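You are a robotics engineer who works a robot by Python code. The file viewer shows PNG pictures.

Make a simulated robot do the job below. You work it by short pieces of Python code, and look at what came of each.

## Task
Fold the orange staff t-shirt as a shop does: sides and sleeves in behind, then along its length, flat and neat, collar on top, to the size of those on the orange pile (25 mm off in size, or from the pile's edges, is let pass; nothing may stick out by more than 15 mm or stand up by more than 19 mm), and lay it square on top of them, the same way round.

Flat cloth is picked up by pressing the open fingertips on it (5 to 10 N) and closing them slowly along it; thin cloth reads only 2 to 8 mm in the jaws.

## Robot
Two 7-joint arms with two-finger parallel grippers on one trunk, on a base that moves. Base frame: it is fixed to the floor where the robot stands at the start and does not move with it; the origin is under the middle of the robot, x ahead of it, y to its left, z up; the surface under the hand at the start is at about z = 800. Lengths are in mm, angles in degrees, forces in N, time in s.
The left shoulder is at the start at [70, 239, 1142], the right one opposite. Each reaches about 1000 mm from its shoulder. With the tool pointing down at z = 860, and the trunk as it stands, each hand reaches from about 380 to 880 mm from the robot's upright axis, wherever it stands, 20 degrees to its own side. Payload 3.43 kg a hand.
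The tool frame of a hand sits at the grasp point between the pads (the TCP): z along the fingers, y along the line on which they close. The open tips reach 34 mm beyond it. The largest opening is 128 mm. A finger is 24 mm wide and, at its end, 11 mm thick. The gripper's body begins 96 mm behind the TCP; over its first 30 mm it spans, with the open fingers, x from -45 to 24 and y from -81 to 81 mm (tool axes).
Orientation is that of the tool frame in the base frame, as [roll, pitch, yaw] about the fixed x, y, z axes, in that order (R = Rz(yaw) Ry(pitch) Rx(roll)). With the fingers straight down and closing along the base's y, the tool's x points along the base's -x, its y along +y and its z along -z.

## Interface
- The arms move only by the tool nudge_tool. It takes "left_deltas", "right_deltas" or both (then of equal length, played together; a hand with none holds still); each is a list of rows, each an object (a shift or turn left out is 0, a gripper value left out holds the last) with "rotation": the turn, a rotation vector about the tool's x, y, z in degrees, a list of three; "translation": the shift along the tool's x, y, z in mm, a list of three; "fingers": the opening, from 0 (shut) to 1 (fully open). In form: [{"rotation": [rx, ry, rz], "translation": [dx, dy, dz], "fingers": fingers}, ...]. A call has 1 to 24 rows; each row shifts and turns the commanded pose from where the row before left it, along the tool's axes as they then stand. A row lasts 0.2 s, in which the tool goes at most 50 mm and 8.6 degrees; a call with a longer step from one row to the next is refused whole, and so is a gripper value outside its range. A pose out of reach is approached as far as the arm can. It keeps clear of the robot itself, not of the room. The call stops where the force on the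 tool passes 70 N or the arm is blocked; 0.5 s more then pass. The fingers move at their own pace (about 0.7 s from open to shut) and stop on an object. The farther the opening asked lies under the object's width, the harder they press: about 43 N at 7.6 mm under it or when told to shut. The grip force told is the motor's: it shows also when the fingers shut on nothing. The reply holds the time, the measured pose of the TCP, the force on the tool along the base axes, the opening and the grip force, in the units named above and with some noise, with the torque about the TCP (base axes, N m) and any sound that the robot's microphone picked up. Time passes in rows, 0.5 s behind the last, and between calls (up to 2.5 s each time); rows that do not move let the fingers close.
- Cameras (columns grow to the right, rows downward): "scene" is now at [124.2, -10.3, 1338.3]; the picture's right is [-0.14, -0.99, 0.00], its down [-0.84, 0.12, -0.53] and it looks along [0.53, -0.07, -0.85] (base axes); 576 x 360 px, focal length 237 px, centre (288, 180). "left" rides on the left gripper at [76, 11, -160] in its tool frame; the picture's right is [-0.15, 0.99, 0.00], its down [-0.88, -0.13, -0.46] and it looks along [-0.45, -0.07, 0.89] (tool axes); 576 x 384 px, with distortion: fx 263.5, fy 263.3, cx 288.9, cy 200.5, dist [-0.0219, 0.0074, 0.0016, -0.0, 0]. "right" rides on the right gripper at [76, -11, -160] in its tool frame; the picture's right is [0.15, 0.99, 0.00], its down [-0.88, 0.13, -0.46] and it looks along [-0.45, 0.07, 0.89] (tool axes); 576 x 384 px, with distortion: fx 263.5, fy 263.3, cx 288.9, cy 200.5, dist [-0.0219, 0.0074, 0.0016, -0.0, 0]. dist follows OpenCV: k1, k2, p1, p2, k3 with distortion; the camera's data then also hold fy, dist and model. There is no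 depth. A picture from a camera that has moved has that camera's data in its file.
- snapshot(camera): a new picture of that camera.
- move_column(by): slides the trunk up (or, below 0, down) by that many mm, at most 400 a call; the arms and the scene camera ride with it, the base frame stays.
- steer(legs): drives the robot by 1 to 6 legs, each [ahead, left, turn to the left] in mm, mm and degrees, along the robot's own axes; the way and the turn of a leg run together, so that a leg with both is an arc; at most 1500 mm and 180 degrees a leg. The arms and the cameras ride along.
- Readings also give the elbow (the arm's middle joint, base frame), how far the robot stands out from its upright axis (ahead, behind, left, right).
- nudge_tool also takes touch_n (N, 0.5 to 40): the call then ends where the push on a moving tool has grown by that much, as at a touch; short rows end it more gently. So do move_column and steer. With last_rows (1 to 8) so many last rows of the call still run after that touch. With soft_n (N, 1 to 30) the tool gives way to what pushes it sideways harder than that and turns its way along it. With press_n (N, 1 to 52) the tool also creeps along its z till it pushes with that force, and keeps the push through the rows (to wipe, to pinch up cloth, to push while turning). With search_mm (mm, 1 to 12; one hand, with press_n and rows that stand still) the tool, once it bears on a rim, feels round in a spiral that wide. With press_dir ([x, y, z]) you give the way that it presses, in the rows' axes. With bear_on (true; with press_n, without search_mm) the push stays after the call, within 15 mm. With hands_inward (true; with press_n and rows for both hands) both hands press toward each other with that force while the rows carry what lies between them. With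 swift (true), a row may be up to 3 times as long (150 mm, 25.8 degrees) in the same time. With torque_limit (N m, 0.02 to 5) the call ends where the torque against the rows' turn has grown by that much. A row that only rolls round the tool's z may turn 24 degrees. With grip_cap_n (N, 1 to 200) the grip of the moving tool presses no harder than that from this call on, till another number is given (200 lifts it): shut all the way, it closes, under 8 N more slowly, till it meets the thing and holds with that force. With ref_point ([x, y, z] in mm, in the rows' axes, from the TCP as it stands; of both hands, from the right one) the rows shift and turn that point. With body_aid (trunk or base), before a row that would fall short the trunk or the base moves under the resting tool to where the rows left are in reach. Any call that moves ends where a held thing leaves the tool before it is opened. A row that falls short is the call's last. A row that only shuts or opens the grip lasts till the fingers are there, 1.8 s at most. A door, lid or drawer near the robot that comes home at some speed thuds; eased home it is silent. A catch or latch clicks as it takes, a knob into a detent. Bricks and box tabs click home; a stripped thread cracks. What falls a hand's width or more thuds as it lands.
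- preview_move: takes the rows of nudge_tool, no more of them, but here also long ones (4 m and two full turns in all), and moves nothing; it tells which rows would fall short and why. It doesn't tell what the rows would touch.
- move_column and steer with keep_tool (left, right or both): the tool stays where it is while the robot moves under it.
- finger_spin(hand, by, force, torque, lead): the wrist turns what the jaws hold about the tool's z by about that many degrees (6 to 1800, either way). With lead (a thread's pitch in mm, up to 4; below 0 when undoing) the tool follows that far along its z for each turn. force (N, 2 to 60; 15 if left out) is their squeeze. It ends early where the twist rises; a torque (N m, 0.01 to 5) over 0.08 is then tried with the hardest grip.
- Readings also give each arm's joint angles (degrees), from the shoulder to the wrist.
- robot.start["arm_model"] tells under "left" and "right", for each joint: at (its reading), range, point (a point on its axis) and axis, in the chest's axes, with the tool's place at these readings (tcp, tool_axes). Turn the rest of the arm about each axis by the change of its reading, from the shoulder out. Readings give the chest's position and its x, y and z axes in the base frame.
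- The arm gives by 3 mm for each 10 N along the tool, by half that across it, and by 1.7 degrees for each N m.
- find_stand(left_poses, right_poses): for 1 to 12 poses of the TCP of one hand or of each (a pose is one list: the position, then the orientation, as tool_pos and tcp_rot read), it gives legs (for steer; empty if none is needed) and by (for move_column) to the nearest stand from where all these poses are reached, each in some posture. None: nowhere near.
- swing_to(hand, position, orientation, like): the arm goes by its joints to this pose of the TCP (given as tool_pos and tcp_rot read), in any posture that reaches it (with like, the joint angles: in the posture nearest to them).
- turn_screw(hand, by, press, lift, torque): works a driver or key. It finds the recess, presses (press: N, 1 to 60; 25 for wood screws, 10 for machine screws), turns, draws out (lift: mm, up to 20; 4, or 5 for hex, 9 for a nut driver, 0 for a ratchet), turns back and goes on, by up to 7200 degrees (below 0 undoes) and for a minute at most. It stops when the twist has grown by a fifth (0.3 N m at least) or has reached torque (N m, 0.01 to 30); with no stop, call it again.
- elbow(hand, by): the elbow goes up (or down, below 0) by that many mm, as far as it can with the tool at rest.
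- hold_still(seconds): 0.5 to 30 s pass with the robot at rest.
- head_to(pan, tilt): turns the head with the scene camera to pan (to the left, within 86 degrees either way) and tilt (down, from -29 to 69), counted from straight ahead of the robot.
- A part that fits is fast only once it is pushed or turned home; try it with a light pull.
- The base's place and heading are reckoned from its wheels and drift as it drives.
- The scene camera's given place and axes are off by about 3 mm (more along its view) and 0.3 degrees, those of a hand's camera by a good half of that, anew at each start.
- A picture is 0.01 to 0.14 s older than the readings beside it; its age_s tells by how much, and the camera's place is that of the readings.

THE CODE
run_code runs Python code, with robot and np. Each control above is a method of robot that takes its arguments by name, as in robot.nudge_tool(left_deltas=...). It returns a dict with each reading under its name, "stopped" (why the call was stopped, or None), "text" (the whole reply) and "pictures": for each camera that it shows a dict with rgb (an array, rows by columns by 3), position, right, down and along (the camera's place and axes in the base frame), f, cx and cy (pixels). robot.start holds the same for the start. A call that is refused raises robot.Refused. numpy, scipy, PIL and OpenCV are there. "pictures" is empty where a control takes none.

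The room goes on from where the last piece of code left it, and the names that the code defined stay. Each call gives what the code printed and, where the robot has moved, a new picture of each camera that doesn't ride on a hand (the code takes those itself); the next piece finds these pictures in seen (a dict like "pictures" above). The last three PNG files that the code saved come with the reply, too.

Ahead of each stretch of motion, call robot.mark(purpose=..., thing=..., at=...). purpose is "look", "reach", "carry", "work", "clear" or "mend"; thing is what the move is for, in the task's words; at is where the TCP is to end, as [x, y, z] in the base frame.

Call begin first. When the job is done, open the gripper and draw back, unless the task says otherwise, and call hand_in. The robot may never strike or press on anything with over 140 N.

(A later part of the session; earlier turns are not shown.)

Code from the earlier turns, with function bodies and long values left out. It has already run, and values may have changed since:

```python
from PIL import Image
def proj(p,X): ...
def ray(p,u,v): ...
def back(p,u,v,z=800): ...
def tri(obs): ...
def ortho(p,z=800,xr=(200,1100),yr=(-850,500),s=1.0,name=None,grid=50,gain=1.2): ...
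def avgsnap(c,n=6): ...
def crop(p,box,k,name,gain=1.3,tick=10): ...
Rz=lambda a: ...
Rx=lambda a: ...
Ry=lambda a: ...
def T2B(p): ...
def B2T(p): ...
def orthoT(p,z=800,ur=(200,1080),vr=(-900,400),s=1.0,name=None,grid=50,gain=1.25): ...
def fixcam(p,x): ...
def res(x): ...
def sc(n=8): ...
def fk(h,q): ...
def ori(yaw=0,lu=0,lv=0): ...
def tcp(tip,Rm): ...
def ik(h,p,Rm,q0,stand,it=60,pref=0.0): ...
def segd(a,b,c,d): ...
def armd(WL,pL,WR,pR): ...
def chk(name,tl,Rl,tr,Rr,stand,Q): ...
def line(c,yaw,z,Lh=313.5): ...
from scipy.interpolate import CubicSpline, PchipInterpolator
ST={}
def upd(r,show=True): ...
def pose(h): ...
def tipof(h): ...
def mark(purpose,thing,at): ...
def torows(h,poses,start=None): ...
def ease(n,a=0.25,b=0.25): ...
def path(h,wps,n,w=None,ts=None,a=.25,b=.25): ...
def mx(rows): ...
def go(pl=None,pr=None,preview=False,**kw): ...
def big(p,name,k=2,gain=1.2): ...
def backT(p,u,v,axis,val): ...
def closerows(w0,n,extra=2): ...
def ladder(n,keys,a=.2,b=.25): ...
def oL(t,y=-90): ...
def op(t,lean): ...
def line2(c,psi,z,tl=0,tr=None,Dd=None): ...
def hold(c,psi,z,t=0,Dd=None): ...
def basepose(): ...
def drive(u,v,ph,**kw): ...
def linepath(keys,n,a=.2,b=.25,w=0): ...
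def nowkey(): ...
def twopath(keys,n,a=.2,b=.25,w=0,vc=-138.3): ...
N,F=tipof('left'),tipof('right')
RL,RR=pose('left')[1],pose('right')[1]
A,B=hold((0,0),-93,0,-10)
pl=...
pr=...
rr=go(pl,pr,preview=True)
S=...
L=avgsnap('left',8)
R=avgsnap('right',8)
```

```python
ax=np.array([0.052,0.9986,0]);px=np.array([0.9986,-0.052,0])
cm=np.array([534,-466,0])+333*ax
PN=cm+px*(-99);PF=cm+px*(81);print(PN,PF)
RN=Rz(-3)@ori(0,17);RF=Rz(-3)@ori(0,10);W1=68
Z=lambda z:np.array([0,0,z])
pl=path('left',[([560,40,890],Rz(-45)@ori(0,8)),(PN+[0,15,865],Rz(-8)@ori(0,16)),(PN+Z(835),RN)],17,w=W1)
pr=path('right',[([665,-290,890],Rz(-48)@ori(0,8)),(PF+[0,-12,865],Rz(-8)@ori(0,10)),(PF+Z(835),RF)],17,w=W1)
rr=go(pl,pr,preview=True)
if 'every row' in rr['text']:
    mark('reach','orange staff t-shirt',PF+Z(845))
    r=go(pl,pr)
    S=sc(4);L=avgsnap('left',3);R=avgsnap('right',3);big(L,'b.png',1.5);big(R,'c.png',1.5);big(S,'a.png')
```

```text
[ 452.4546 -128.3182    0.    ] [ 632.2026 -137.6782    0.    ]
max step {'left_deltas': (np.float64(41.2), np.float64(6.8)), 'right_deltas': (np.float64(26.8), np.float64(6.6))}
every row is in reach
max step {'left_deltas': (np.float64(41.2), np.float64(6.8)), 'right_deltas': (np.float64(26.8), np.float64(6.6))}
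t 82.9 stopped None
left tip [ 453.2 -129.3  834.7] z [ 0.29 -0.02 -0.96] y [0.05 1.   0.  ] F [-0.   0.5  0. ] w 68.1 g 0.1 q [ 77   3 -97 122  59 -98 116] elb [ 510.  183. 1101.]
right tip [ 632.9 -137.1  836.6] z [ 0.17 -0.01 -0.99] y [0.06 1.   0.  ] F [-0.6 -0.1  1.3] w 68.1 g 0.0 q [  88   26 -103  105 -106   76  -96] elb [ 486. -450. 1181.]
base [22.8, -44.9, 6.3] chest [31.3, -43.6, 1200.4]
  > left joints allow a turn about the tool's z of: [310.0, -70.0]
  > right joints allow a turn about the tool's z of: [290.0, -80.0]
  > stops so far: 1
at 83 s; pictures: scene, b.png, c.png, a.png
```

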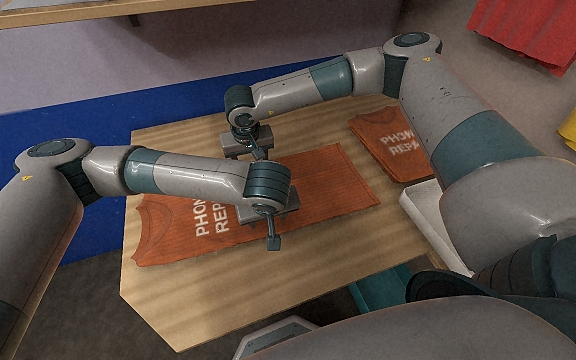

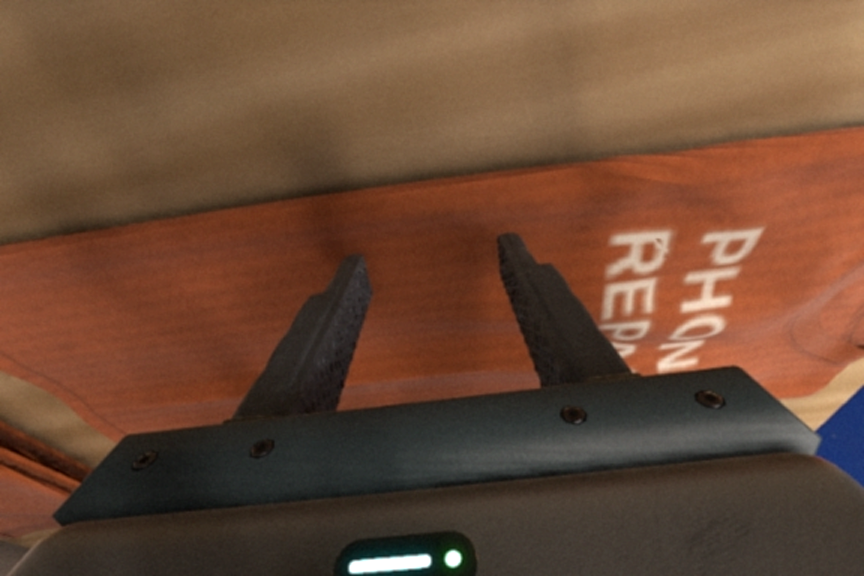

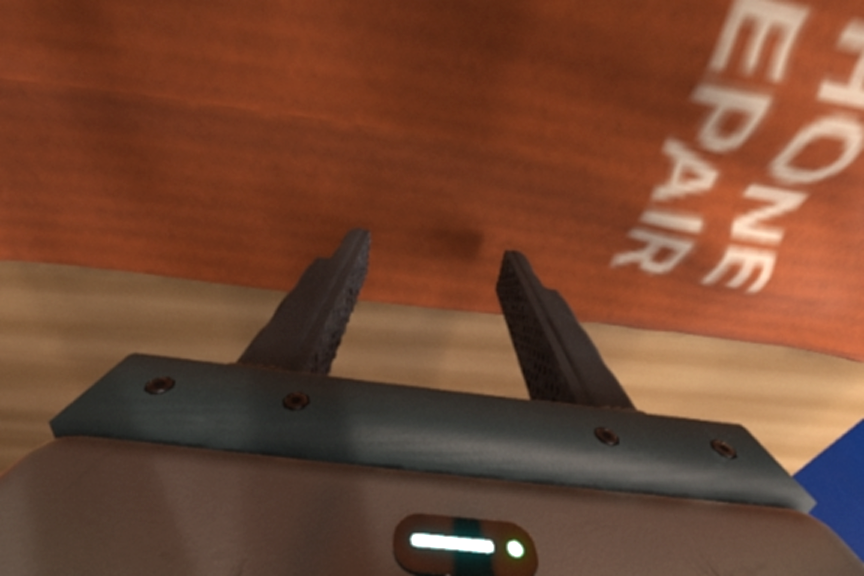

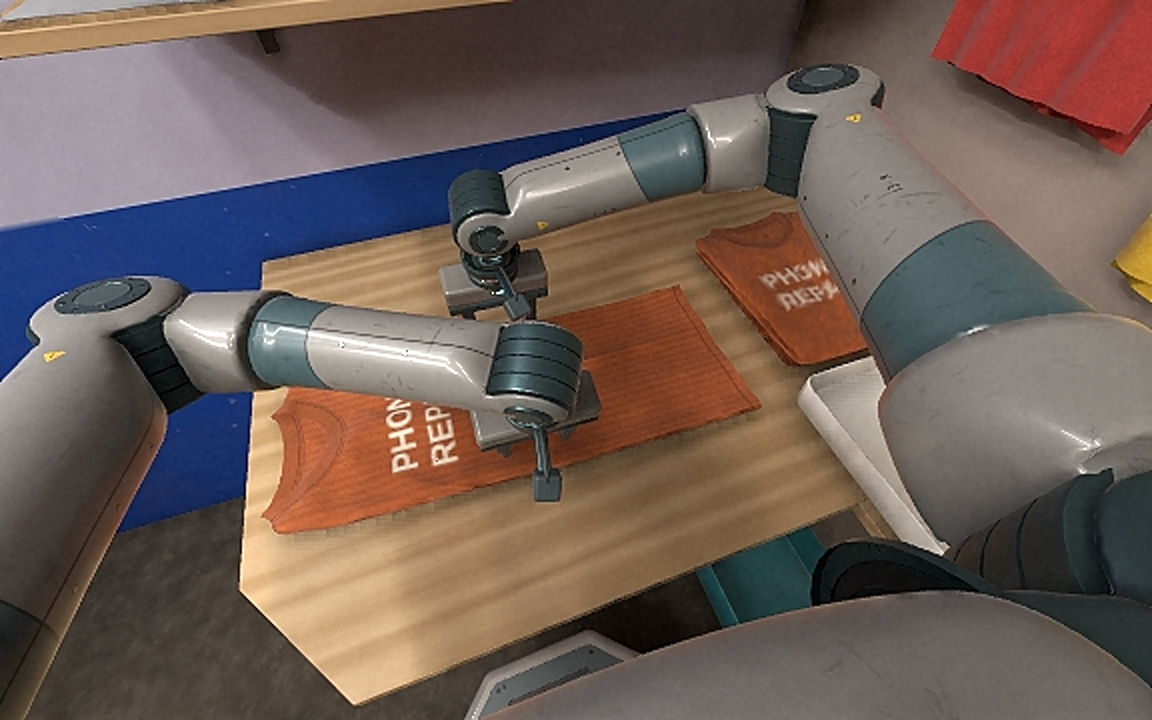

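```python
mark('reach','orange staff t-shirt',PF+Z(840))
pl=path('left',[(PN+Z(813),RN)],4,w=W1);pr=path('right',[(PF+Z(812),RF)],4,w=W1)
pl+= [pl[-1]]*4;pr+=[pr[-1]]*4
r=go(pl,pr,press_n=8,press_dir=[0.23,0,0.97])
if not r['stopped'] and min(r['left_contact_force'][2],r['right_contact_force'][2])>3:
    r=upd(robot.nudge_tool(left_deltas=closerows(W1,8,3),right_deltas=closerows(W1,8,3),press_n=8,press_dir=[0.23,0,0.97]))
S=sc(4);L=avgsnap('left',3);R=avgsnap('right',3);big(L,'b.png',1.5,1.5);big(R,'c.png',1.5,1.5);big(S,'a.png')
```

```text
max step {'left_deltas': (np.float64(6.6), np.float64(0.0)), 'right_deltas': (np.float64(7.5), np.float64(0.1))}
t 84.8 stopped None
left tip [ 452.9 -128.   806.9] z [ 0.3  -0.02 -0.96] y [0.05 1.   0.  ] F [0.1 0.3 9.4] w 68.1 g 0.0 q [ 74   4 -99 121  56 -97 115] elb [ 504.  187. 1081.]
right tip [ 631.6 -137.9  805.4] z [ 0.18 -0.01 -0.98] y [ 0.05  1.   -0.  ] F [-0.3 -0.9 10. ] w 68.1 g 0.2 q [  86   26 -104  104 -109   74  -95] elb [ 487. -447. 1161.]
base [22.8, -44.9, 6.3] chest [29.6, -43.7, 1200.4]
  > left joints allow a turn about the tool's z of: [270.0, -70.0]
  > right joints allow a turn about the tool's z of: [290.0, -80.0]
  > stops so far: 1
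t 87.7 stopped None
left tip [ 453.4 -128.   807.4] z [ 0.29 -0.01 -0.96] y [0.05 1.   0.  ] F [-1.1 -0.2  7.4] w 7.8 g 36.9 q [ 74   4 -99 121  56 -97 115] elb [ 504.  186. 1081.]
right tip [ 631.5 -137.5  805.6] z [ 0.18 -0.01 -0.98] y [ 0.05  1.   -0.  ] F [-0.3 -1.4  7.4] w 5.9 g 27.8 q [  86   26 -104  104 -109   74  -95] elb [ 487. -447. 1161.]
base [22.8, -44.9, 6.3] chest [30.0, -43.7, 1200.5]
  > left joints allow a turn about the tool's z of: [270.0, -70.0]
  > right joints allow a turn about the tool's z of: [290.0, -80.0]
  > stops so far: 1
at 88 s; pictures: scene, b.png, c.png, a.png
```

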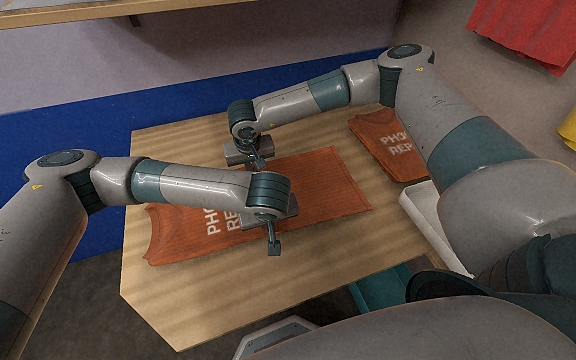

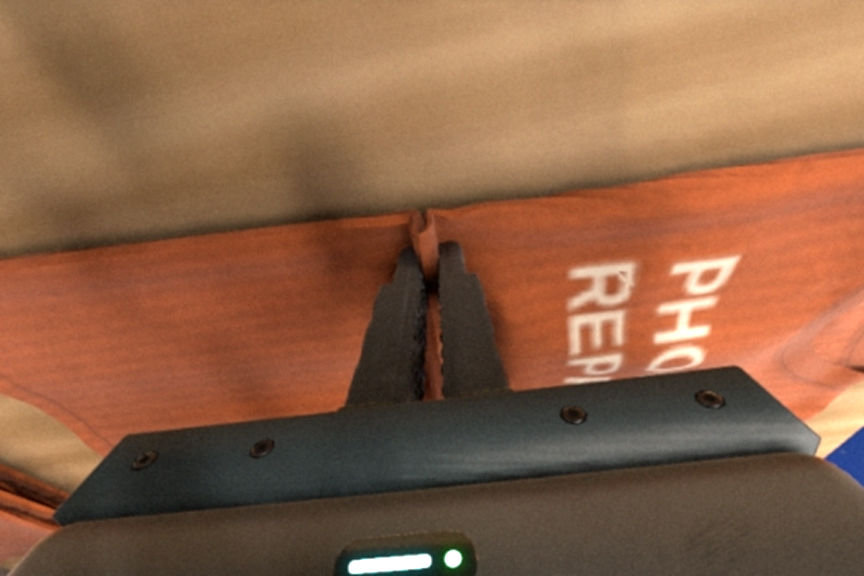

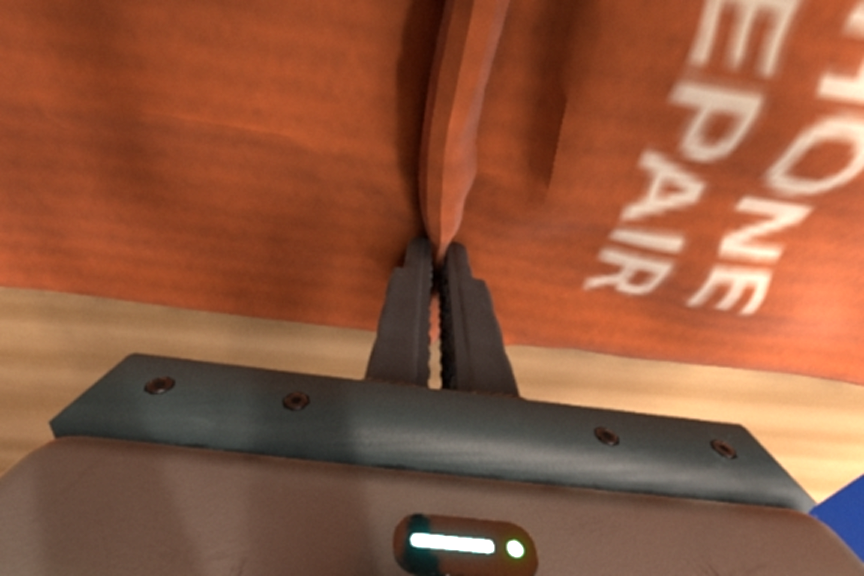

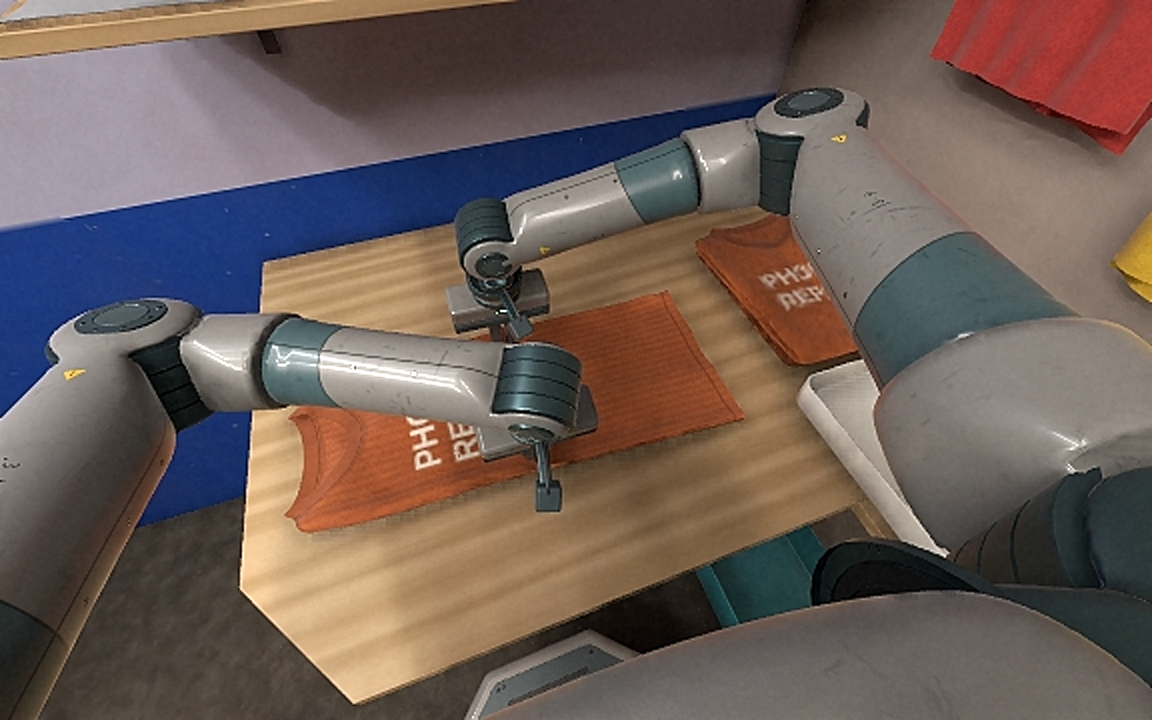

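```python
S=sc(8);orthoT(S,806,(330,780),(-560,300),1.5,'a.png',gain=1.5)
N,F=tipof('left'),tipof('right');RN,RF=pose('left')[1],pose('right')[1]
mark('work','orange staff t-shirt',F+[0,15,110])
pl=[(N,RN,0)]+path('left',[(N+[0,14,78],RN)],5,w=0,b=.3)
pr=[(F,RF,0)]+path('right',[(F+[0,14,78],RF)],5,w=0,b=.3)
r=go(pl,pr)
L=avgsnap('left',3);R=avgsnap('right',3);big(L,'b.png',1.5,1.5);big(R,'c.png',1.5,1.5)
```

```text
max step {'left_deltas': (np.float64(19.6), np.float64(0.0)), 'right_deltas': (np.float64(19.6), np.float64(0.0))}
t 89.6 stopped None
left tip [ 453.1 -113.7  881.9] z [ 0.29 -0.01 -0.96] y [0.05 1.   0.  ] F [-0.1 -0.2 -1.3] w 7.0 g 33.7 q [ 84   5 -95 126  67 -98 118] elb [ 518.  194. 1150.]
right tip [ 632.2 -123.6  880. ] z [ 0.18 -0.01 -0.98] y [ 0.05  1.   -0.  ] F [-1.3 -0.7 -0.5] w 5.9 g 27.9 q [  92   25 -100  106 -102   79  -95] elb [ 490. -442. 1205.]
base [22.8, -44.9, 6.3] chest [31.6, -43.5, 1199.9]
  > left joints allow a turn about the tool's z of: [310.0, -60.0]
  > right joints allow a turn about the tool's z of: [280.0, -70.0]
  > stops so far: 1
at 90 s; pictures: scene, a.png, b.png, c.png
```

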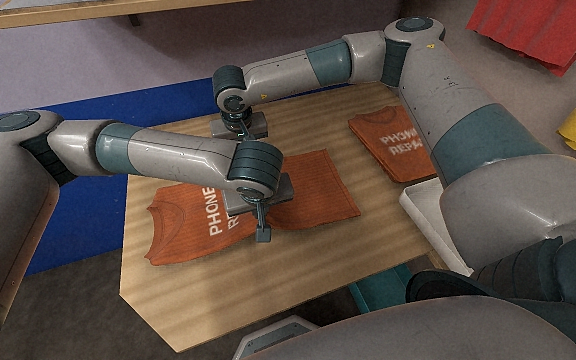

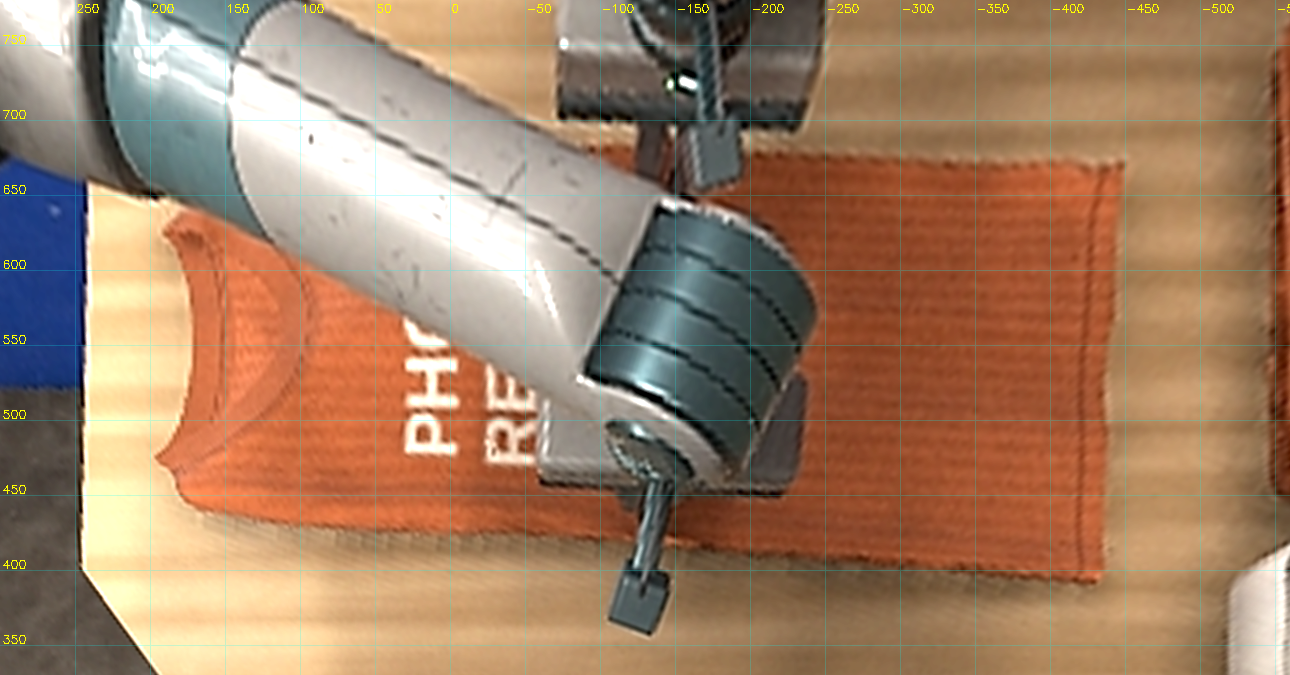

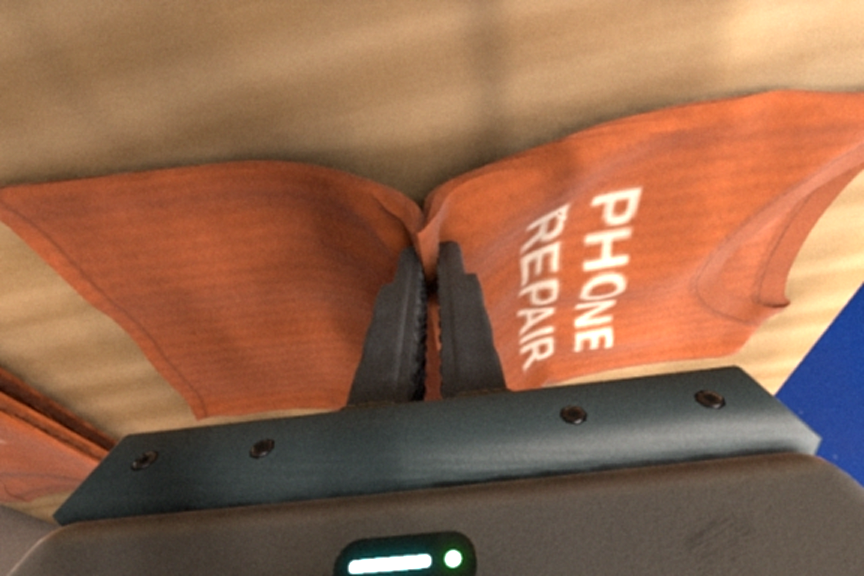

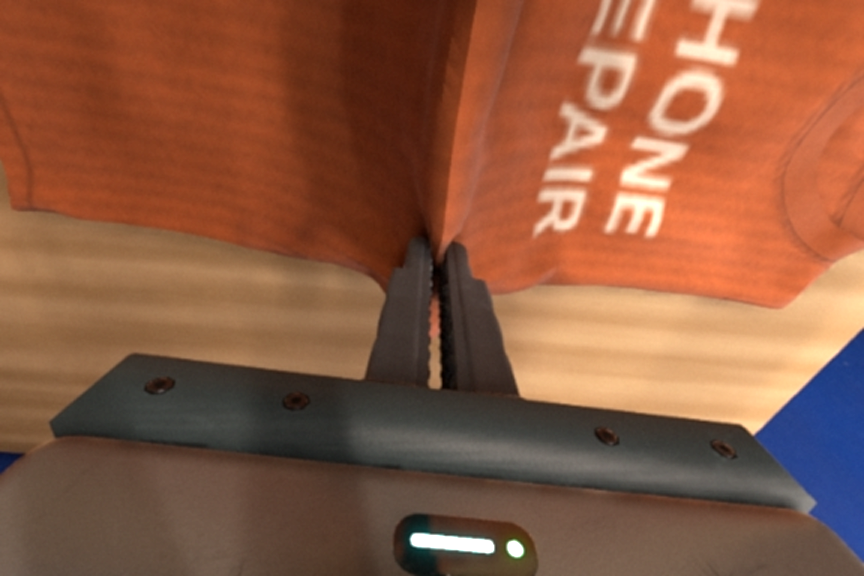

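```python
DP=179.6
def pk(u,v,ps,z,t,ll,lr,Dd=None):
    Dd=Dd or DP;d=Rz(ps)@[1,0,0];c=np.array([u,v,z],float)
    return (c-Dd/2*d,Rz(ps+90)@op(t,ll)),(c+Dd/2*d,Rz(ps+90)@op(t,lr))
def pkey():
    N,F=tipof('left'),tipof('right');c=(N+F)/2;ps=np.degrees(np.arctan2(*(F-N)[[1,0]]));out=[]
    for h in('left','right'):
        z=Rz(-(ps+90))@pose(h)[1][:,2];out.append((np.degrees(np.arctan2(z[0],-z[2])),np.degrees(np.arcsin(-z[1]))))
    return (c[0],c[1],ps,c[2],(out[0][0]+out[1][0])/2,out[0][1],out[1][1])
def pkpath(keys,n,a=.2,b=.25,w=0):
    K=np.array(keys,float);d=np.maximum(np.linalg.norm(np.diff(K[:,[0,1,3]],axis=0),axis=1),5*np.linalg.norm(np.diff(K[:,[2,4,5]],axis=0),axis=1));ts=np.r_[0,np.cumsum(d)]/d.sum()
    V=PchipInterpolator(ts,K)(np.clip(ease(n,a,b),0,1));pl=[];pr=[]
    for k in V:
        A,B=pk(*k);pl.append((*A,w));pr.append((*B,w))
    return pl,pr
k=pkey();print(np.round(k,1))
pl,pr=pkpath([k,(545,-85,-3,1000,0,17,10),(547,-60,-3,1120,0,17,10),(547,-60,-6,1172,4,17,10)],14,.15,.3)
rr=go(pl,pr,preview=True)
if 'every row' in rr['text']:
    mark('work','orange staff t-shirt',[630,-70,1205])
    r=go(pl,pr)
    S=sc(2);L=avgsnap('left',2);R=avgsnap('right',2);big(L,'b.png',1.5,1.5);big(R,'c.png',1.5,1.5);big(S,'a.png')
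```

```text
[ 5.426e+02 -1.187e+02 -3.200e+00  8.810e+02  1.000e-01  1.690e+01
  1.020e+01]
max step {'left_deltas': (np.float64(25.7), np.float64(1.9)), 'right_deltas': (np.float64(25.7), np.float64(1.9))}
every row is in reach
max step {'left_deltas': (np.float64(25.7), np.float64(1.9)), 'right_deltas': (np.float64(25.7), np.float64(1.9))}
t 93.1 stopped None
left tip [ 457.4  -49.1 1171.6] z [ 0.3   0.03 -0.95] y [0.11 0.99 0.07] F [-0.4  0.1 -1. ] w 7.0 g 33.6 q [118  14 -78 121 107 -99 102] elb [ 463.  266. 1406.]
right tip [ 636.   -68.4 1172.1] z [ 0.18  0.05 -0.98] y [0.1  0.99 0.07] F [-1.1 -0.7 -0.7] w 5.9 g 28.1 q [112  18 -85  92 -78  96 -99] elb [ 474. -392. 1363.]
base [22.8, -44.9, 6.3] chest [31.2, -42.8, 1201.5]
  > left joints allow a turn about the tool's z of: [270.0, -110.0]
  > right joints allow a turn about the tool's z of: [300.0, -70.0]
  > stops so far: 1
at 94 s; pictures: scene, b.png, c.png, a.png
```

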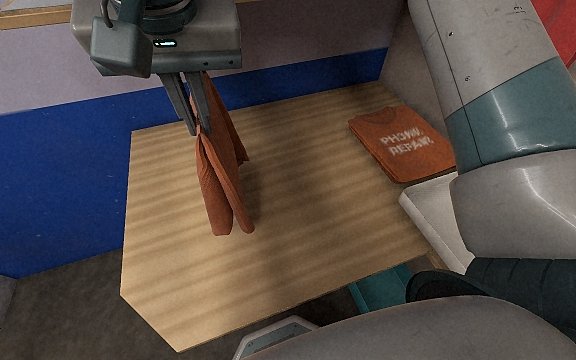

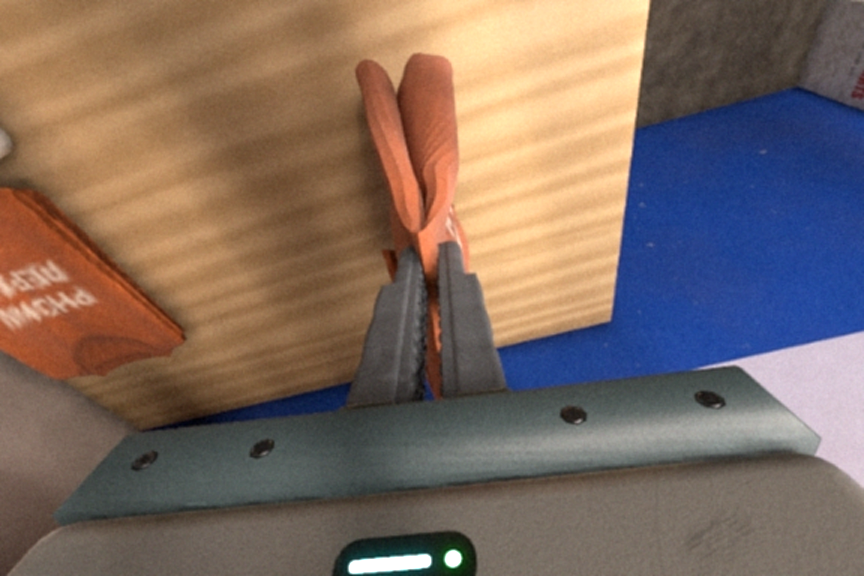

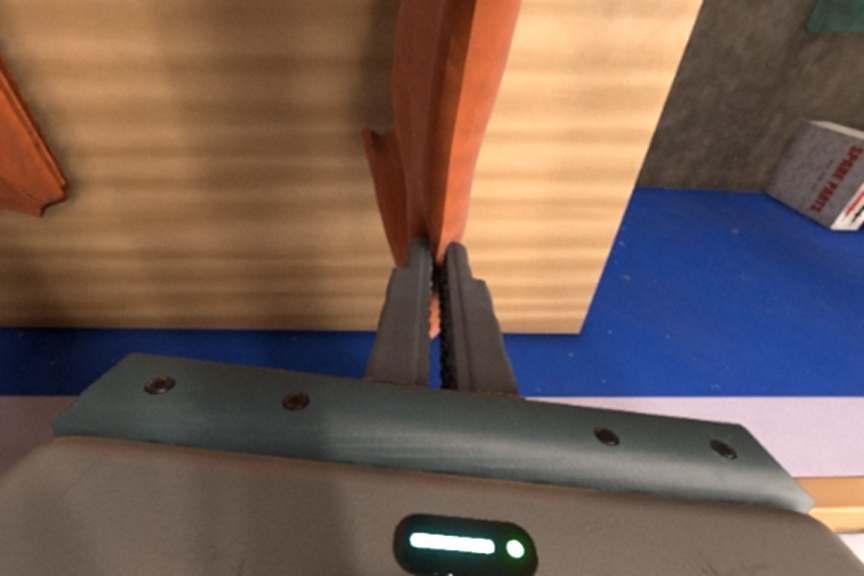

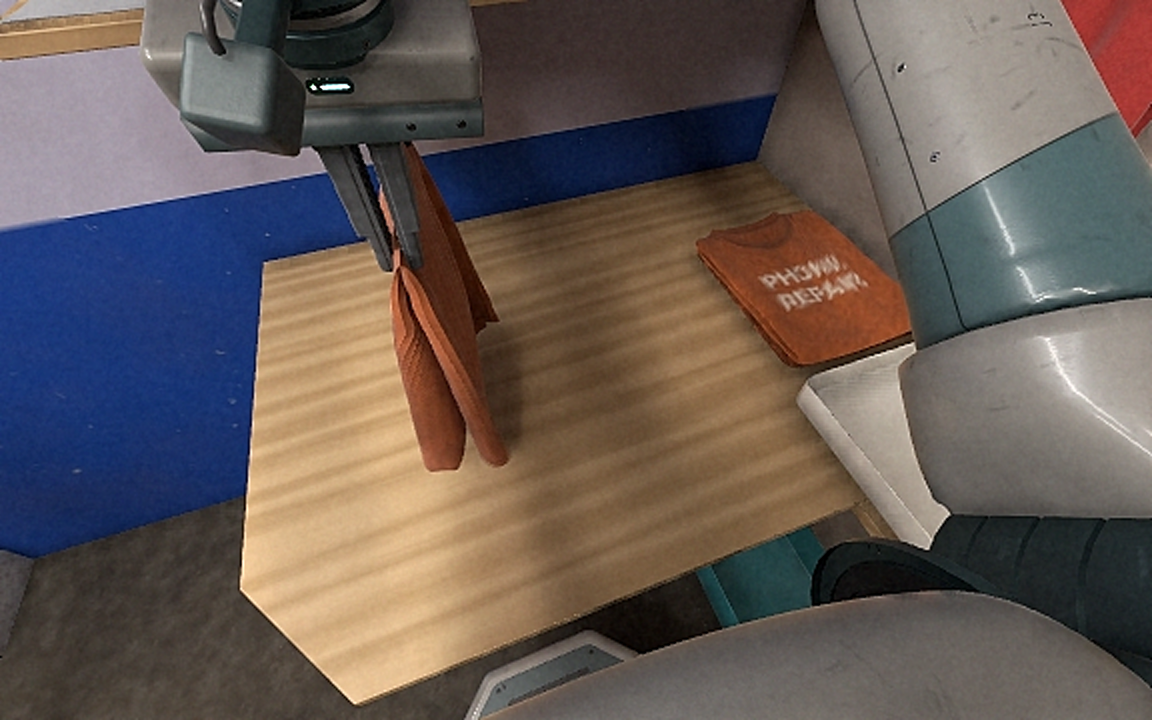

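```python
OB={'shelf':([700,-880,1250],[1020,212,1271]),'bin':([712,-720,1270],[1000,-290,1390]),'red':([385,-815,1135],[670,-778,1282]),'yellow':([60,-815,1025],[328,-778,1282]),'rail':([30,-870,1255],[700,-785,1290]),'wall':([-1000,-1000,0],[1020,-858,2500]),'tray':([25,-850,800],[403,-512,850])}
def boxd(P,b):
    lo,hi=np.array(b[0]),np.array(b[1]);return np.linalg.norm(np.maximum(0,np.maximum(lo-P,P-hi)),axis=-1)
def gbox(xr,yr,zr,n=7):
    return np.stack(np.meshgrid(np.linspace(*xr,n),np.linspace(*yr,n*2),np.linspace(*zr,n),indexing='ij'),-1).reshape(-1,3)
GP=np.concatenate([gbox((-45,26),(-81,81),(-165,-96)),gbox((52,100),(-36,36),(-195,-140),4),gbox((-12,12),(-22,22),(-96,0),5),gbox((-12,12),(-14,14),(0,34),3)])
def clear(tip,Rm,W=None):
    p=tcp(tip,Rm);G=GP@Rm.T+p;out={}
    parts=[('grip',G,0),('wrist',p-np.linspace(165,236,4)[:,None]*Rm[:,2],47)]
    if W is not None:
        s=np.linspace(0,1,12)[:,None];parts+=[('fore',W[3]+(W[5]-W[3])*s,48),('elbow',W[3][None],65),('upper',W[1]+(W[3]-W[1])*s,62)]
    for o,b in OB.items():
        for nm,Pp,rad in parts:
            d=boxd(Pp,b).min()-rad
            if d<45: out[f'{nm}-{o}']=int(d)
    return out
from scipy.spatial import cKDTree
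def gg(A,B): return int(cKDTree(GP@A[1].T+tcp(*A[:2])).query(GP@B[1].T+tcp(*B[:2]))[0].min())
def sim(pl,pr,st,Q,step=2):
    for i in range(len(pl)):
        ql,el,WL=ik('left',tcp(*pl[i][:2]),pl[i][1],Q[0],st,it=25);qr,er,WR=ik('right',tcp(*pr[i][:2]),pr[i][1],Q[1],st,it=25);Q=(ql,qr)
        if i%step==step-1: print(i,np.round(pr[i][0]).astype(int),'L',np.round(ql).astype(int),round(el),np.round(WL[3]).astype(int),clear(*pl[i][:2],WL),'R',np.round(qr).astype(int),round(er),np.round(WR[3]).astype(int),clear(*pr[i][:2],WR),'gg',gg(pl[i],pr[i]))
    return Q
Qc=(ST['left_joint angles'],ST['right_joint angles'])
for st in [(18,-47,-36,1200),(18,-47,-36,1110)]:
    print(st)
    k0=(438,-368,-42,1172,4,17,10)
    pl,pr=pkpath([k0,(560,-480,-70,1180,45,24,16),(680,-590,-85,1176,78,32,24),(785,-668,-90,1170,88,36,27)],12)
    Q=sim(pl,pr,st,Qc)
    pl,pr=pkpath([(785,-668,-90,1170,88,36,27),(700,-668,-90,1080,72,31,23),(580,-668,-90,970,52,24,16),(490,-668,-90,895,42,19,12),(455,-668,-90,868,40,17,10)],10)
    Q=sim(pl,pr,st,Q)
```

```text
(18, -47, -36, 1200)
1 [ 523 -461 1176] L [125  12 -89 115 106 -96  85] 0 [ 532  -49 1447] {} R [112  24 -88  91 -78  86 -96] 0 [ 149 -619 1357] {} gg 48
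3 [ 561 -523 1179] L [ 130    8 -102  111   94  -94   64] 0 [ 501  -67 1471] {} R [108  33 -87  95 -88  70 -84] 0 [ 103 -657 1323] {} gg 47
5 [ 607 -587 1180] L [ 129    5 -113  110   74  -90   52] 0 [ 493  -88 1465] {} R [ 102   38  -87   98 -110   53  -64] 0 [  77 -679 1278] {'elbow-yellow': 33, 'upper-yellow': 36, 'elbow-rail': 40, 'upper-rail': 43} gg 45
7 [ 666 -658 1177] L [ 122    5 -122  107   42  -86   42] 0 [ 524 -103 1414] {} R [  88   36  -80   94 -149   45  -36] 0 [  96 -679 1197] {'elbow-yellow': 33, 'upper-yellow': 36} gg 39
9 [ 742 -725 1173] L [ 110   10 -121   91   18  -74   29] 0 [ 571  -97 1331] {} R [  75   24  -63   74 -164   38  -35] 47 [ 169 -630 1113] {} gg 36
11 [ 785 -758 1170] L [ 102   11 -114   80    9  -64   21] 0 [ 587  -97 1276] {'grip-shelf': 2, 'grip-bin': 21} R [  71   12  -46   57 -164   30  -47] 85 [ 224 -577 1087] {'grip-shelf': 16, 'grip-bin': 32, 'grip-red': 39} gg 36
1 [ 738 -758 1119] L [  96   10 -106   84   14  -72   18] 0 [ 586 -109 1240] {} R [  68   20  -50   69 -164   38  -55] 0 [ 175 -612 1070] {'grip-red': 34} gg 37
3 [ 662 -758 1044] L [  90    6 -100   87   22  -83   20] 0 [ 569 -138 1200] {} R [  68   32  -59   80 -148   46  -62] 0 [ 103 -656 1075] {'grip-red': 24, 'wrist-red': 44} gg 41
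5 [ 583 -758  973] L [ 85   0 -96  87  30 -89  25] 0 [ 543 -170 1164] {} R [  68   41  -65   87 -133   51  -69] 0 [  42 -682 1088] {'grip-red': 18, 'wrist-red': 41, 'elbow-yellow': 33, 'upper-yellow': 36} gg 46
7 [ 501 -758  904] L [ 81  -6 -96  84  36 -93  31] 0 [ 506 -203 1130] {} R [  66   49  -69   93 -125   52  -74] 0 [ -16 -693 1089] {'grip-red': 32, 'grip-yellow': 19, 'wrist-yellow': 26, 'fore-yellow': 30} gg 46
9 [ 455 -758  868] L [ 79 -11 -98  82  39 -94  35] 0 [ 478 -223 1115] {'grip-tray': 30} R [  64   54  -71   95 -121   50  -78] 0 [ -53 -696 1088] {'grip-yellow': 10, 'wrist-yellow': 8, 'fore-yellow': 19, 'grip-tray': 31} gg 48
(18, -47, -36, 1110)
1 [ 523 -461 1176] L [ 132   13  -87  106  113 -100   76] 0 [ 504  -27 1400] {} R [ 120   21  -87   81  -72   91 -101] 0 [ 148 -590 1319] {} gg 48
3 [ 561 -523 1179] L [137   9 -99 103 101 -97  54] 0 [ 474  -41 1421] {} R [117  30 -87  86 -80  75 -89] 0 [ 105 -633 1288] {} gg 47
5 [ 607 -587 1180] L [ 136    7 -109  104   80  -91   41] 0 [ 473  -58 1412] {} R [112  36 -88  92 -98  56 -70] 0 [  78 -662 1248] {} gg 45
7 [ 666 -658 1177] L [ 128    8 -117  103   49  -84   33] 0 [ 511  -73 1366] {} R [ 101   35  -87   91 -137   45  -38] 0 [  96 -672 1186] {'elbow-yellow': 40, 'upper-yellow': 43} gg 39
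9 [ 742 -725 1173] L [ 116   11 -117   90   25  -71   22] 0 [ 560  -79 1288] {} R [  92   26  -80   72 -160   38  -26] 0 [ 166 -643 1130] {} gg 36
11 [ 785 -758 1170] L [ 109   12 -111   79   17  -62   14] 0 [ 578  -87 1237] {'grip-shelf': 2, 'grip-bin': 21} R [  90   18  -78   55 -164   30  -25] 5 [ 212 -609 1121] {'grip-shelf': 16, 'grip-bin': 32, 'grip-red': 39} gg 36
1 [ 738 -758 1119] L [ 104   10 -104   84   22  -71   13] 0 [ 579 -101 1210] {} R [  91   26  -83   68 -153   35  -33] 0 [ 162 -645 1124] {'grip-red': 34} gg 37
3 [ 662 -758 1044] L [100   6 -99  87  31 -83  17] 0 [ 566 -133 1179] {} R [  94   36  -90   81 -136   40  -45] 0 [  96 -679 1135] {'grip-red': 24, 'wrist-red': 44, 'elbow-yellow': 34, 'upper-yellow': 37} gg 41
5 [ 583 -758  973] L [ 96   0 -96  88  40 -90  24] 0 [ 543 -169 1152] {} R [  95   44  -95   88 -120   43  -59] 0 [  40 -697 1138] {'grip-red': 18, 'wrist-red': 41, 'fore-yellow': 34, 'elbow-yellow': 18, 'upper-yellow': 21} gg 46
7 [ 501 -758  904] L [ 93  -6 -97  87  48 -93  32] 0 [ 511 -205 1127] {} R [  93   52  -97   95 -112   46  -67] 0 [ -15 -708 1123] {'grip-red': 32, 'grip-yellow': 19, 'wrist-yellow': 26, 'fore-yellow': 24, 'elbow-yellow': 37, 'upper-yellow': 40} gg 46
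9 [ 455 -758  868] L [ 92 -11 -99  85  52 -94  37] 0 [ 485 -229 1120] {'grip-tray': 30} R [  90   57  -96   98 -110   46  -72] 0 [ -52 -711 1108] {'grip-yellow': 10, 'wrist-yellow': 8, 'fore-yellow': 19, 'grip-tray': 31} gg 48
at 94 s; pictures: none, as the robot has not moved
```

```python
mark('carry','orange staff t-shirt',[510,-425,1205])
r=upd(robot.steer(legs=[[0,0,-35]]))
print(basepose(),np.round(pkey(),1))
S=sc(8);L=avgsnap('left',6);R=avgsnap('right',6);big(L,'b.png',1.5,1.5);big(R,'c.png',1.5,1.5);big(S,'a.png')
```

```text
t 96.5 stopped None
left tip [ 378.  -298.  1171.4] z [ 0.27 -0.14 -0.95] y [0.65 0.76 0.07] F [-0.1 -0.3 -1.6] w 7.0 g 33.6 q [118  14 -78 121 107 -99 102] elb [ 562.  -43. 1406.]
right tip [ 513.5 -415.3 1171.7] z [ 0.18 -0.06 -0.98] y [0.65 0.76 0.07] F [-0.6  0.4 -0.9] w 5.9 g 27.7 q [112  19 -85  92 -78  96 -99] elb [ 194. -590. 1362.]
base [26.5, -41.1, -28.7] chest [31.0, -45.2, 1201.5]
  > stops so far: 1
(np.float64(21.6770020895686), np.float64(-43.83568843315727), -35.2) [ 445.7 -356.7  -40.9 1171.5    4.    17.1   10. ]
at 99 s; pictures: scene, b.png, c.png, a.png
```

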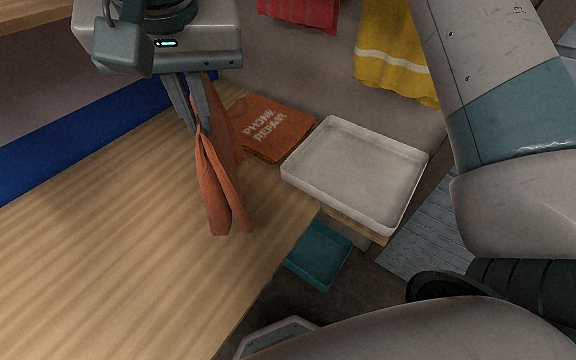

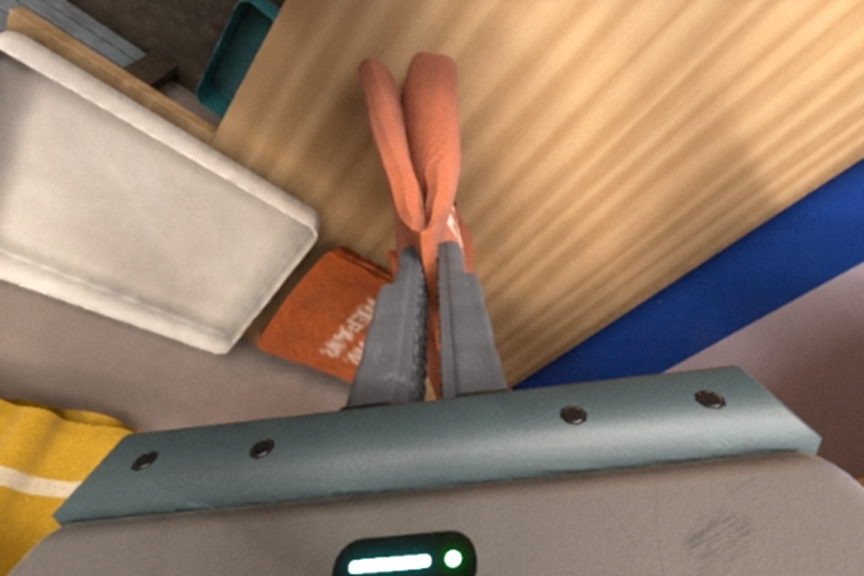

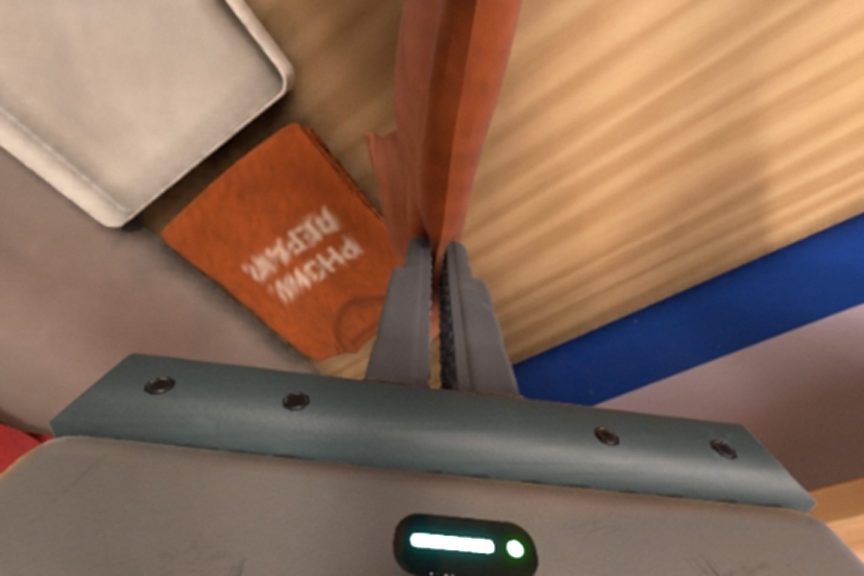

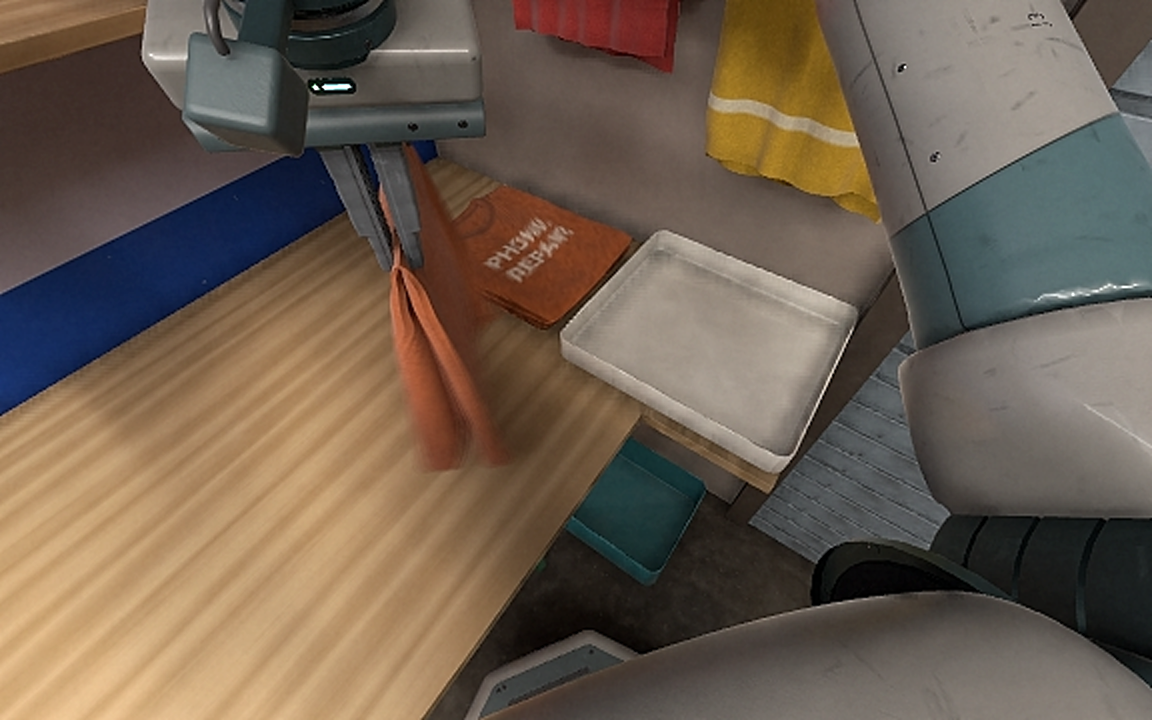

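```python
S=sc(10);L=avgsnap('left',6);R=avgsnap('right',6);SP,LP,RP=S,L,R
ims=[orthoT(p,838,(380,830),(-880,-480),1.6,None,grid=25,gain=1.5) for p in (S,R,L)]
Image.fromarray(np.concatenate(ims[:2],1)).save('a.png');Image.fromarray(ims[2]).save('b.png')
print('shelf lower edge',[np.round(backT(S,*a,2,1252)) for a in[(0,36),(70,17)]])
print('table front',[np.round(B2T(back(S,*a,800))) for a in[(211,359),(320,207)]],'corner',np.round(B2T(back(S,219,79,800))))
print('yellow',[np.round(backT(S,*a,1,-785)) for a in[(354,76),(439,109)]],'red',[np.round(backT(S,*a,1,-785)) for a in[(257,13),(335,35)]])
print('yellow tri',B2T(tri([(S,354,76),(L,133/1.5,431/1.5)])[0]))
```

```text
shelf lower edge [array([ 695., -217., 1252.]), array([ 688., -318., 1252.])]
table front [array([238., -58., 800.]), array([ 236., -498.,  800.])] corner [ 992. -842.  800.]
yellow [array([ 320., -785., 1050.]), array([  80., -785., 1037.])] red [array([ 665., -785., 1144.]), array([ 397., -785., 1141.])]
yellow tri [ 316.41605585 -773.6096607  1056.67676771]
at 99 s; pictures: a.png, b.png
```

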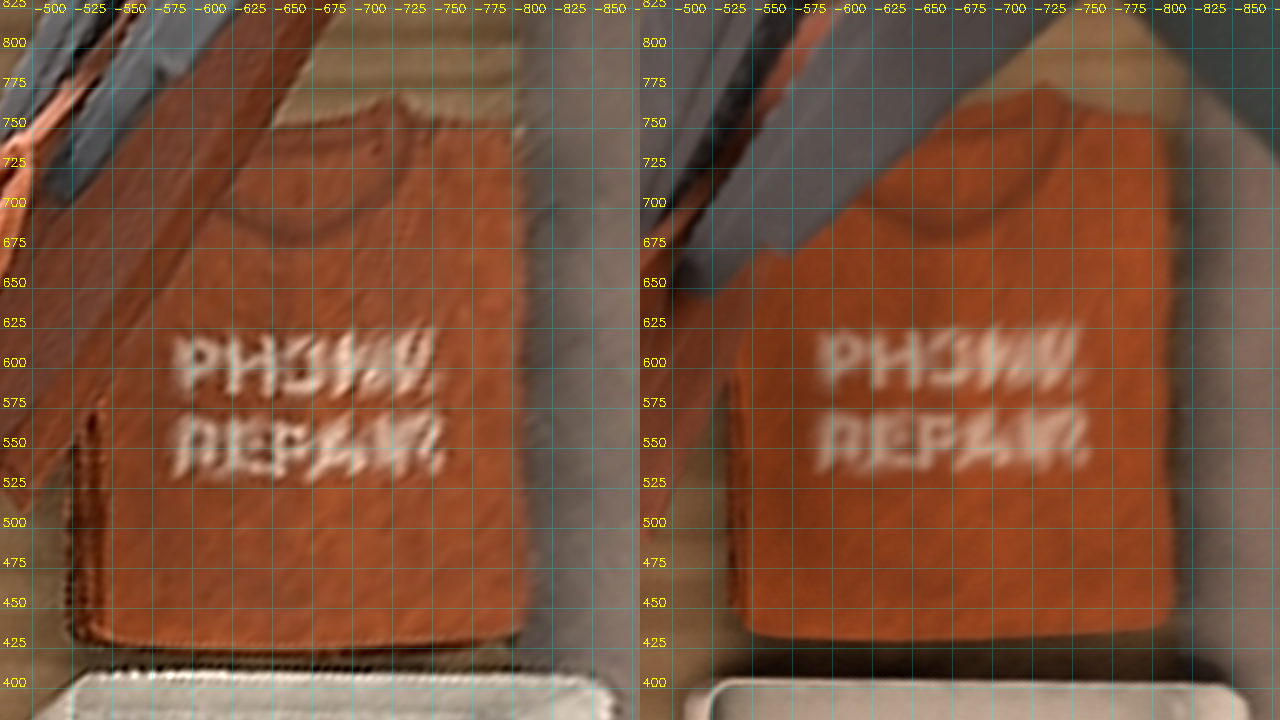

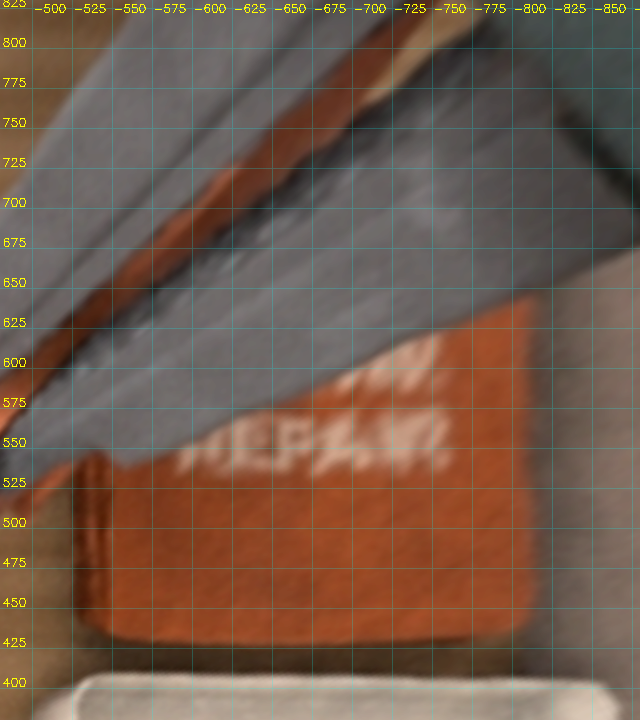

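```python
OB['shelf']=([690,-880,1247],[1020,212,1271]);OB['yellow']=([60,-815,1025],[328,-770,1282]);OB['red']=([385,-815,1135],[670,-772,1282])
k0=pkey();Qc=(ST['left_joint angles'],ST['right_joint angles'])
keys=[k0,(560,-460,-68,1184,42,23,16),(665,-570,-84,1184,72,29,23),(735,-645,-89.5,1180,86,33,27)]
pl,pr=pkpath(keys,18,.25,.35)
go(pl,pr,preview=True)
st=(21.7,-43.8,-35.2,1201)
Q=sim(pl,pr,st,Qc,3)
pl2,pr2=pkpath(keys+[(785,-670,-89.5,1158,92,33,27)],22,.25,.35);go(pl2,pr2,preview=True)
Q=sim(pl2[-4:],pr2[-4:],(21.7,-43.8,-35.2,1100),Q,1)
```

```text
max step {'left_deltas': (np.float64(35.3), np.float64(8.0)), 'right_deltas': (np.float64(30.0), np.float64(8.2))}
right hand would fall short: row 16, 17, 18 (row 16: joint 5 at its end (1 is at the shoulder); short by 12.0 mm and 2.0 degrees; another posture of the arm reaches the last pose; with body_aid the robot looks for a place from which the rows are in reach)
2 [ 529 -441 1176] L [127  13 -90 117 107 -93  87] 0 [ 533  -30 1456] {} R [114  23 -90  91 -77  86 -97] 0 [ 165 -605 1370] {} gg 48
5 [ 565 -499 1182] L [ 132    9 -102  112   98  -92   67] 0 [ 501  -48 1482] {} R [111  31 -89  94 -85  71 -86] 0 [ 120 -644 1341] {} gg 46
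8 [ 607 -563 1184] L [ 131    5 -111  110   80  -90   53] 0 [ 492  -71 1476] {} R [ 106   37  -89   98 -104   56  -68] 0 [  91 -670 1301] {'elbow-yellow': 37, 'upper-yellow': 40} gg 42
11 [ 657 -637 1184] L [ 124    5 -119  106   52  -87   42] 0 [ 519  -91 1430] {} R [  96   38  -86   97 -137   48  -41] 0 [  96 -678 1240] {'fore-yellow': 43, 'elbow-yellow': 26, 'upper-yellow': 29, 'elbow-rail': 42} gg 36
14 [ 709 -703 1182] L [ 112    8 -118   96   27  -81   29] 0 [ 562  -96 1352] {'grip-shelf': 40} R [  83   32  -76   85 -163   44  -28] 0 [ 136 -661 1167] {'grip-shelf': 38, 'elbow-yellow': 44} gg 30
17 [ 736 -735 1180] L [ 104   10 -112   88   14  -76   20] 0 [ 582  -95 1294] {'grip-shelf': 41} R [  72   24  -58   76 -164   41  -37] 65 [ 171 -628 1099] {'grip-shelf': 41} gg 29
max step {'left_deltas': (np.float64(35.5), np.float64(7.4)), 'right_deltas': (np.float64(30.8), np.float64(7.5))}
right hand would fall short: row 17, 18, 19, 20, 21, 22 (row 17: joint 5 at its end (1 is at the shoulder); short by 19.0 mm and 3.0 degrees; another posture of the arm reaches the last pose; with body_aid the robot looks for a place from which the rows are in reach)
0 [ 756 -747 1174] L [ 109    9 -107   82   18  -71   12] 0 [ 573  -91 1229] {'grip-shelf': 29} R [  82   22  -60   67 -164   38  -39] 10 [ 196 -623 1065] {'grip-shelf': 36, 'grip-red': 42} gg 29
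1 [ 770 -754 1167] L [ 106    9 -106   79   15  -69   10] 0 [ 577  -96 1211] {'grip-shelf': 18} R [  82   20  -60   63 -164   34  -37] 31 [ 208 -614 1059] {'grip-shelf': 25, 'grip-red': 36} gg 29
2 [ 780 -758 1161] L [ 104    9 -105   77   12  -68    9] 0 [ 579  -98 1197] {'grip-shelf': 11, 'grip-bin': 43} R [  80   18  -56   60 -164   32  -39] 46 [ 219 -603 1049] {'grip-shelf': 18, 'grip-red': 32} gg 29
3 [ 786 -760 1158] L [ 102    9 -103   76   10  -68    8] 0 [ 581 -100 1186] {'grip-shelf': 12, 'grip-bin': 43} R [  78   16  -52   57 -164   31  -43] 54 [ 228 -593 1039] {'grip-shelf': 16, 'grip-red': 29} gg 29
at 99 s; pictures: scene
```

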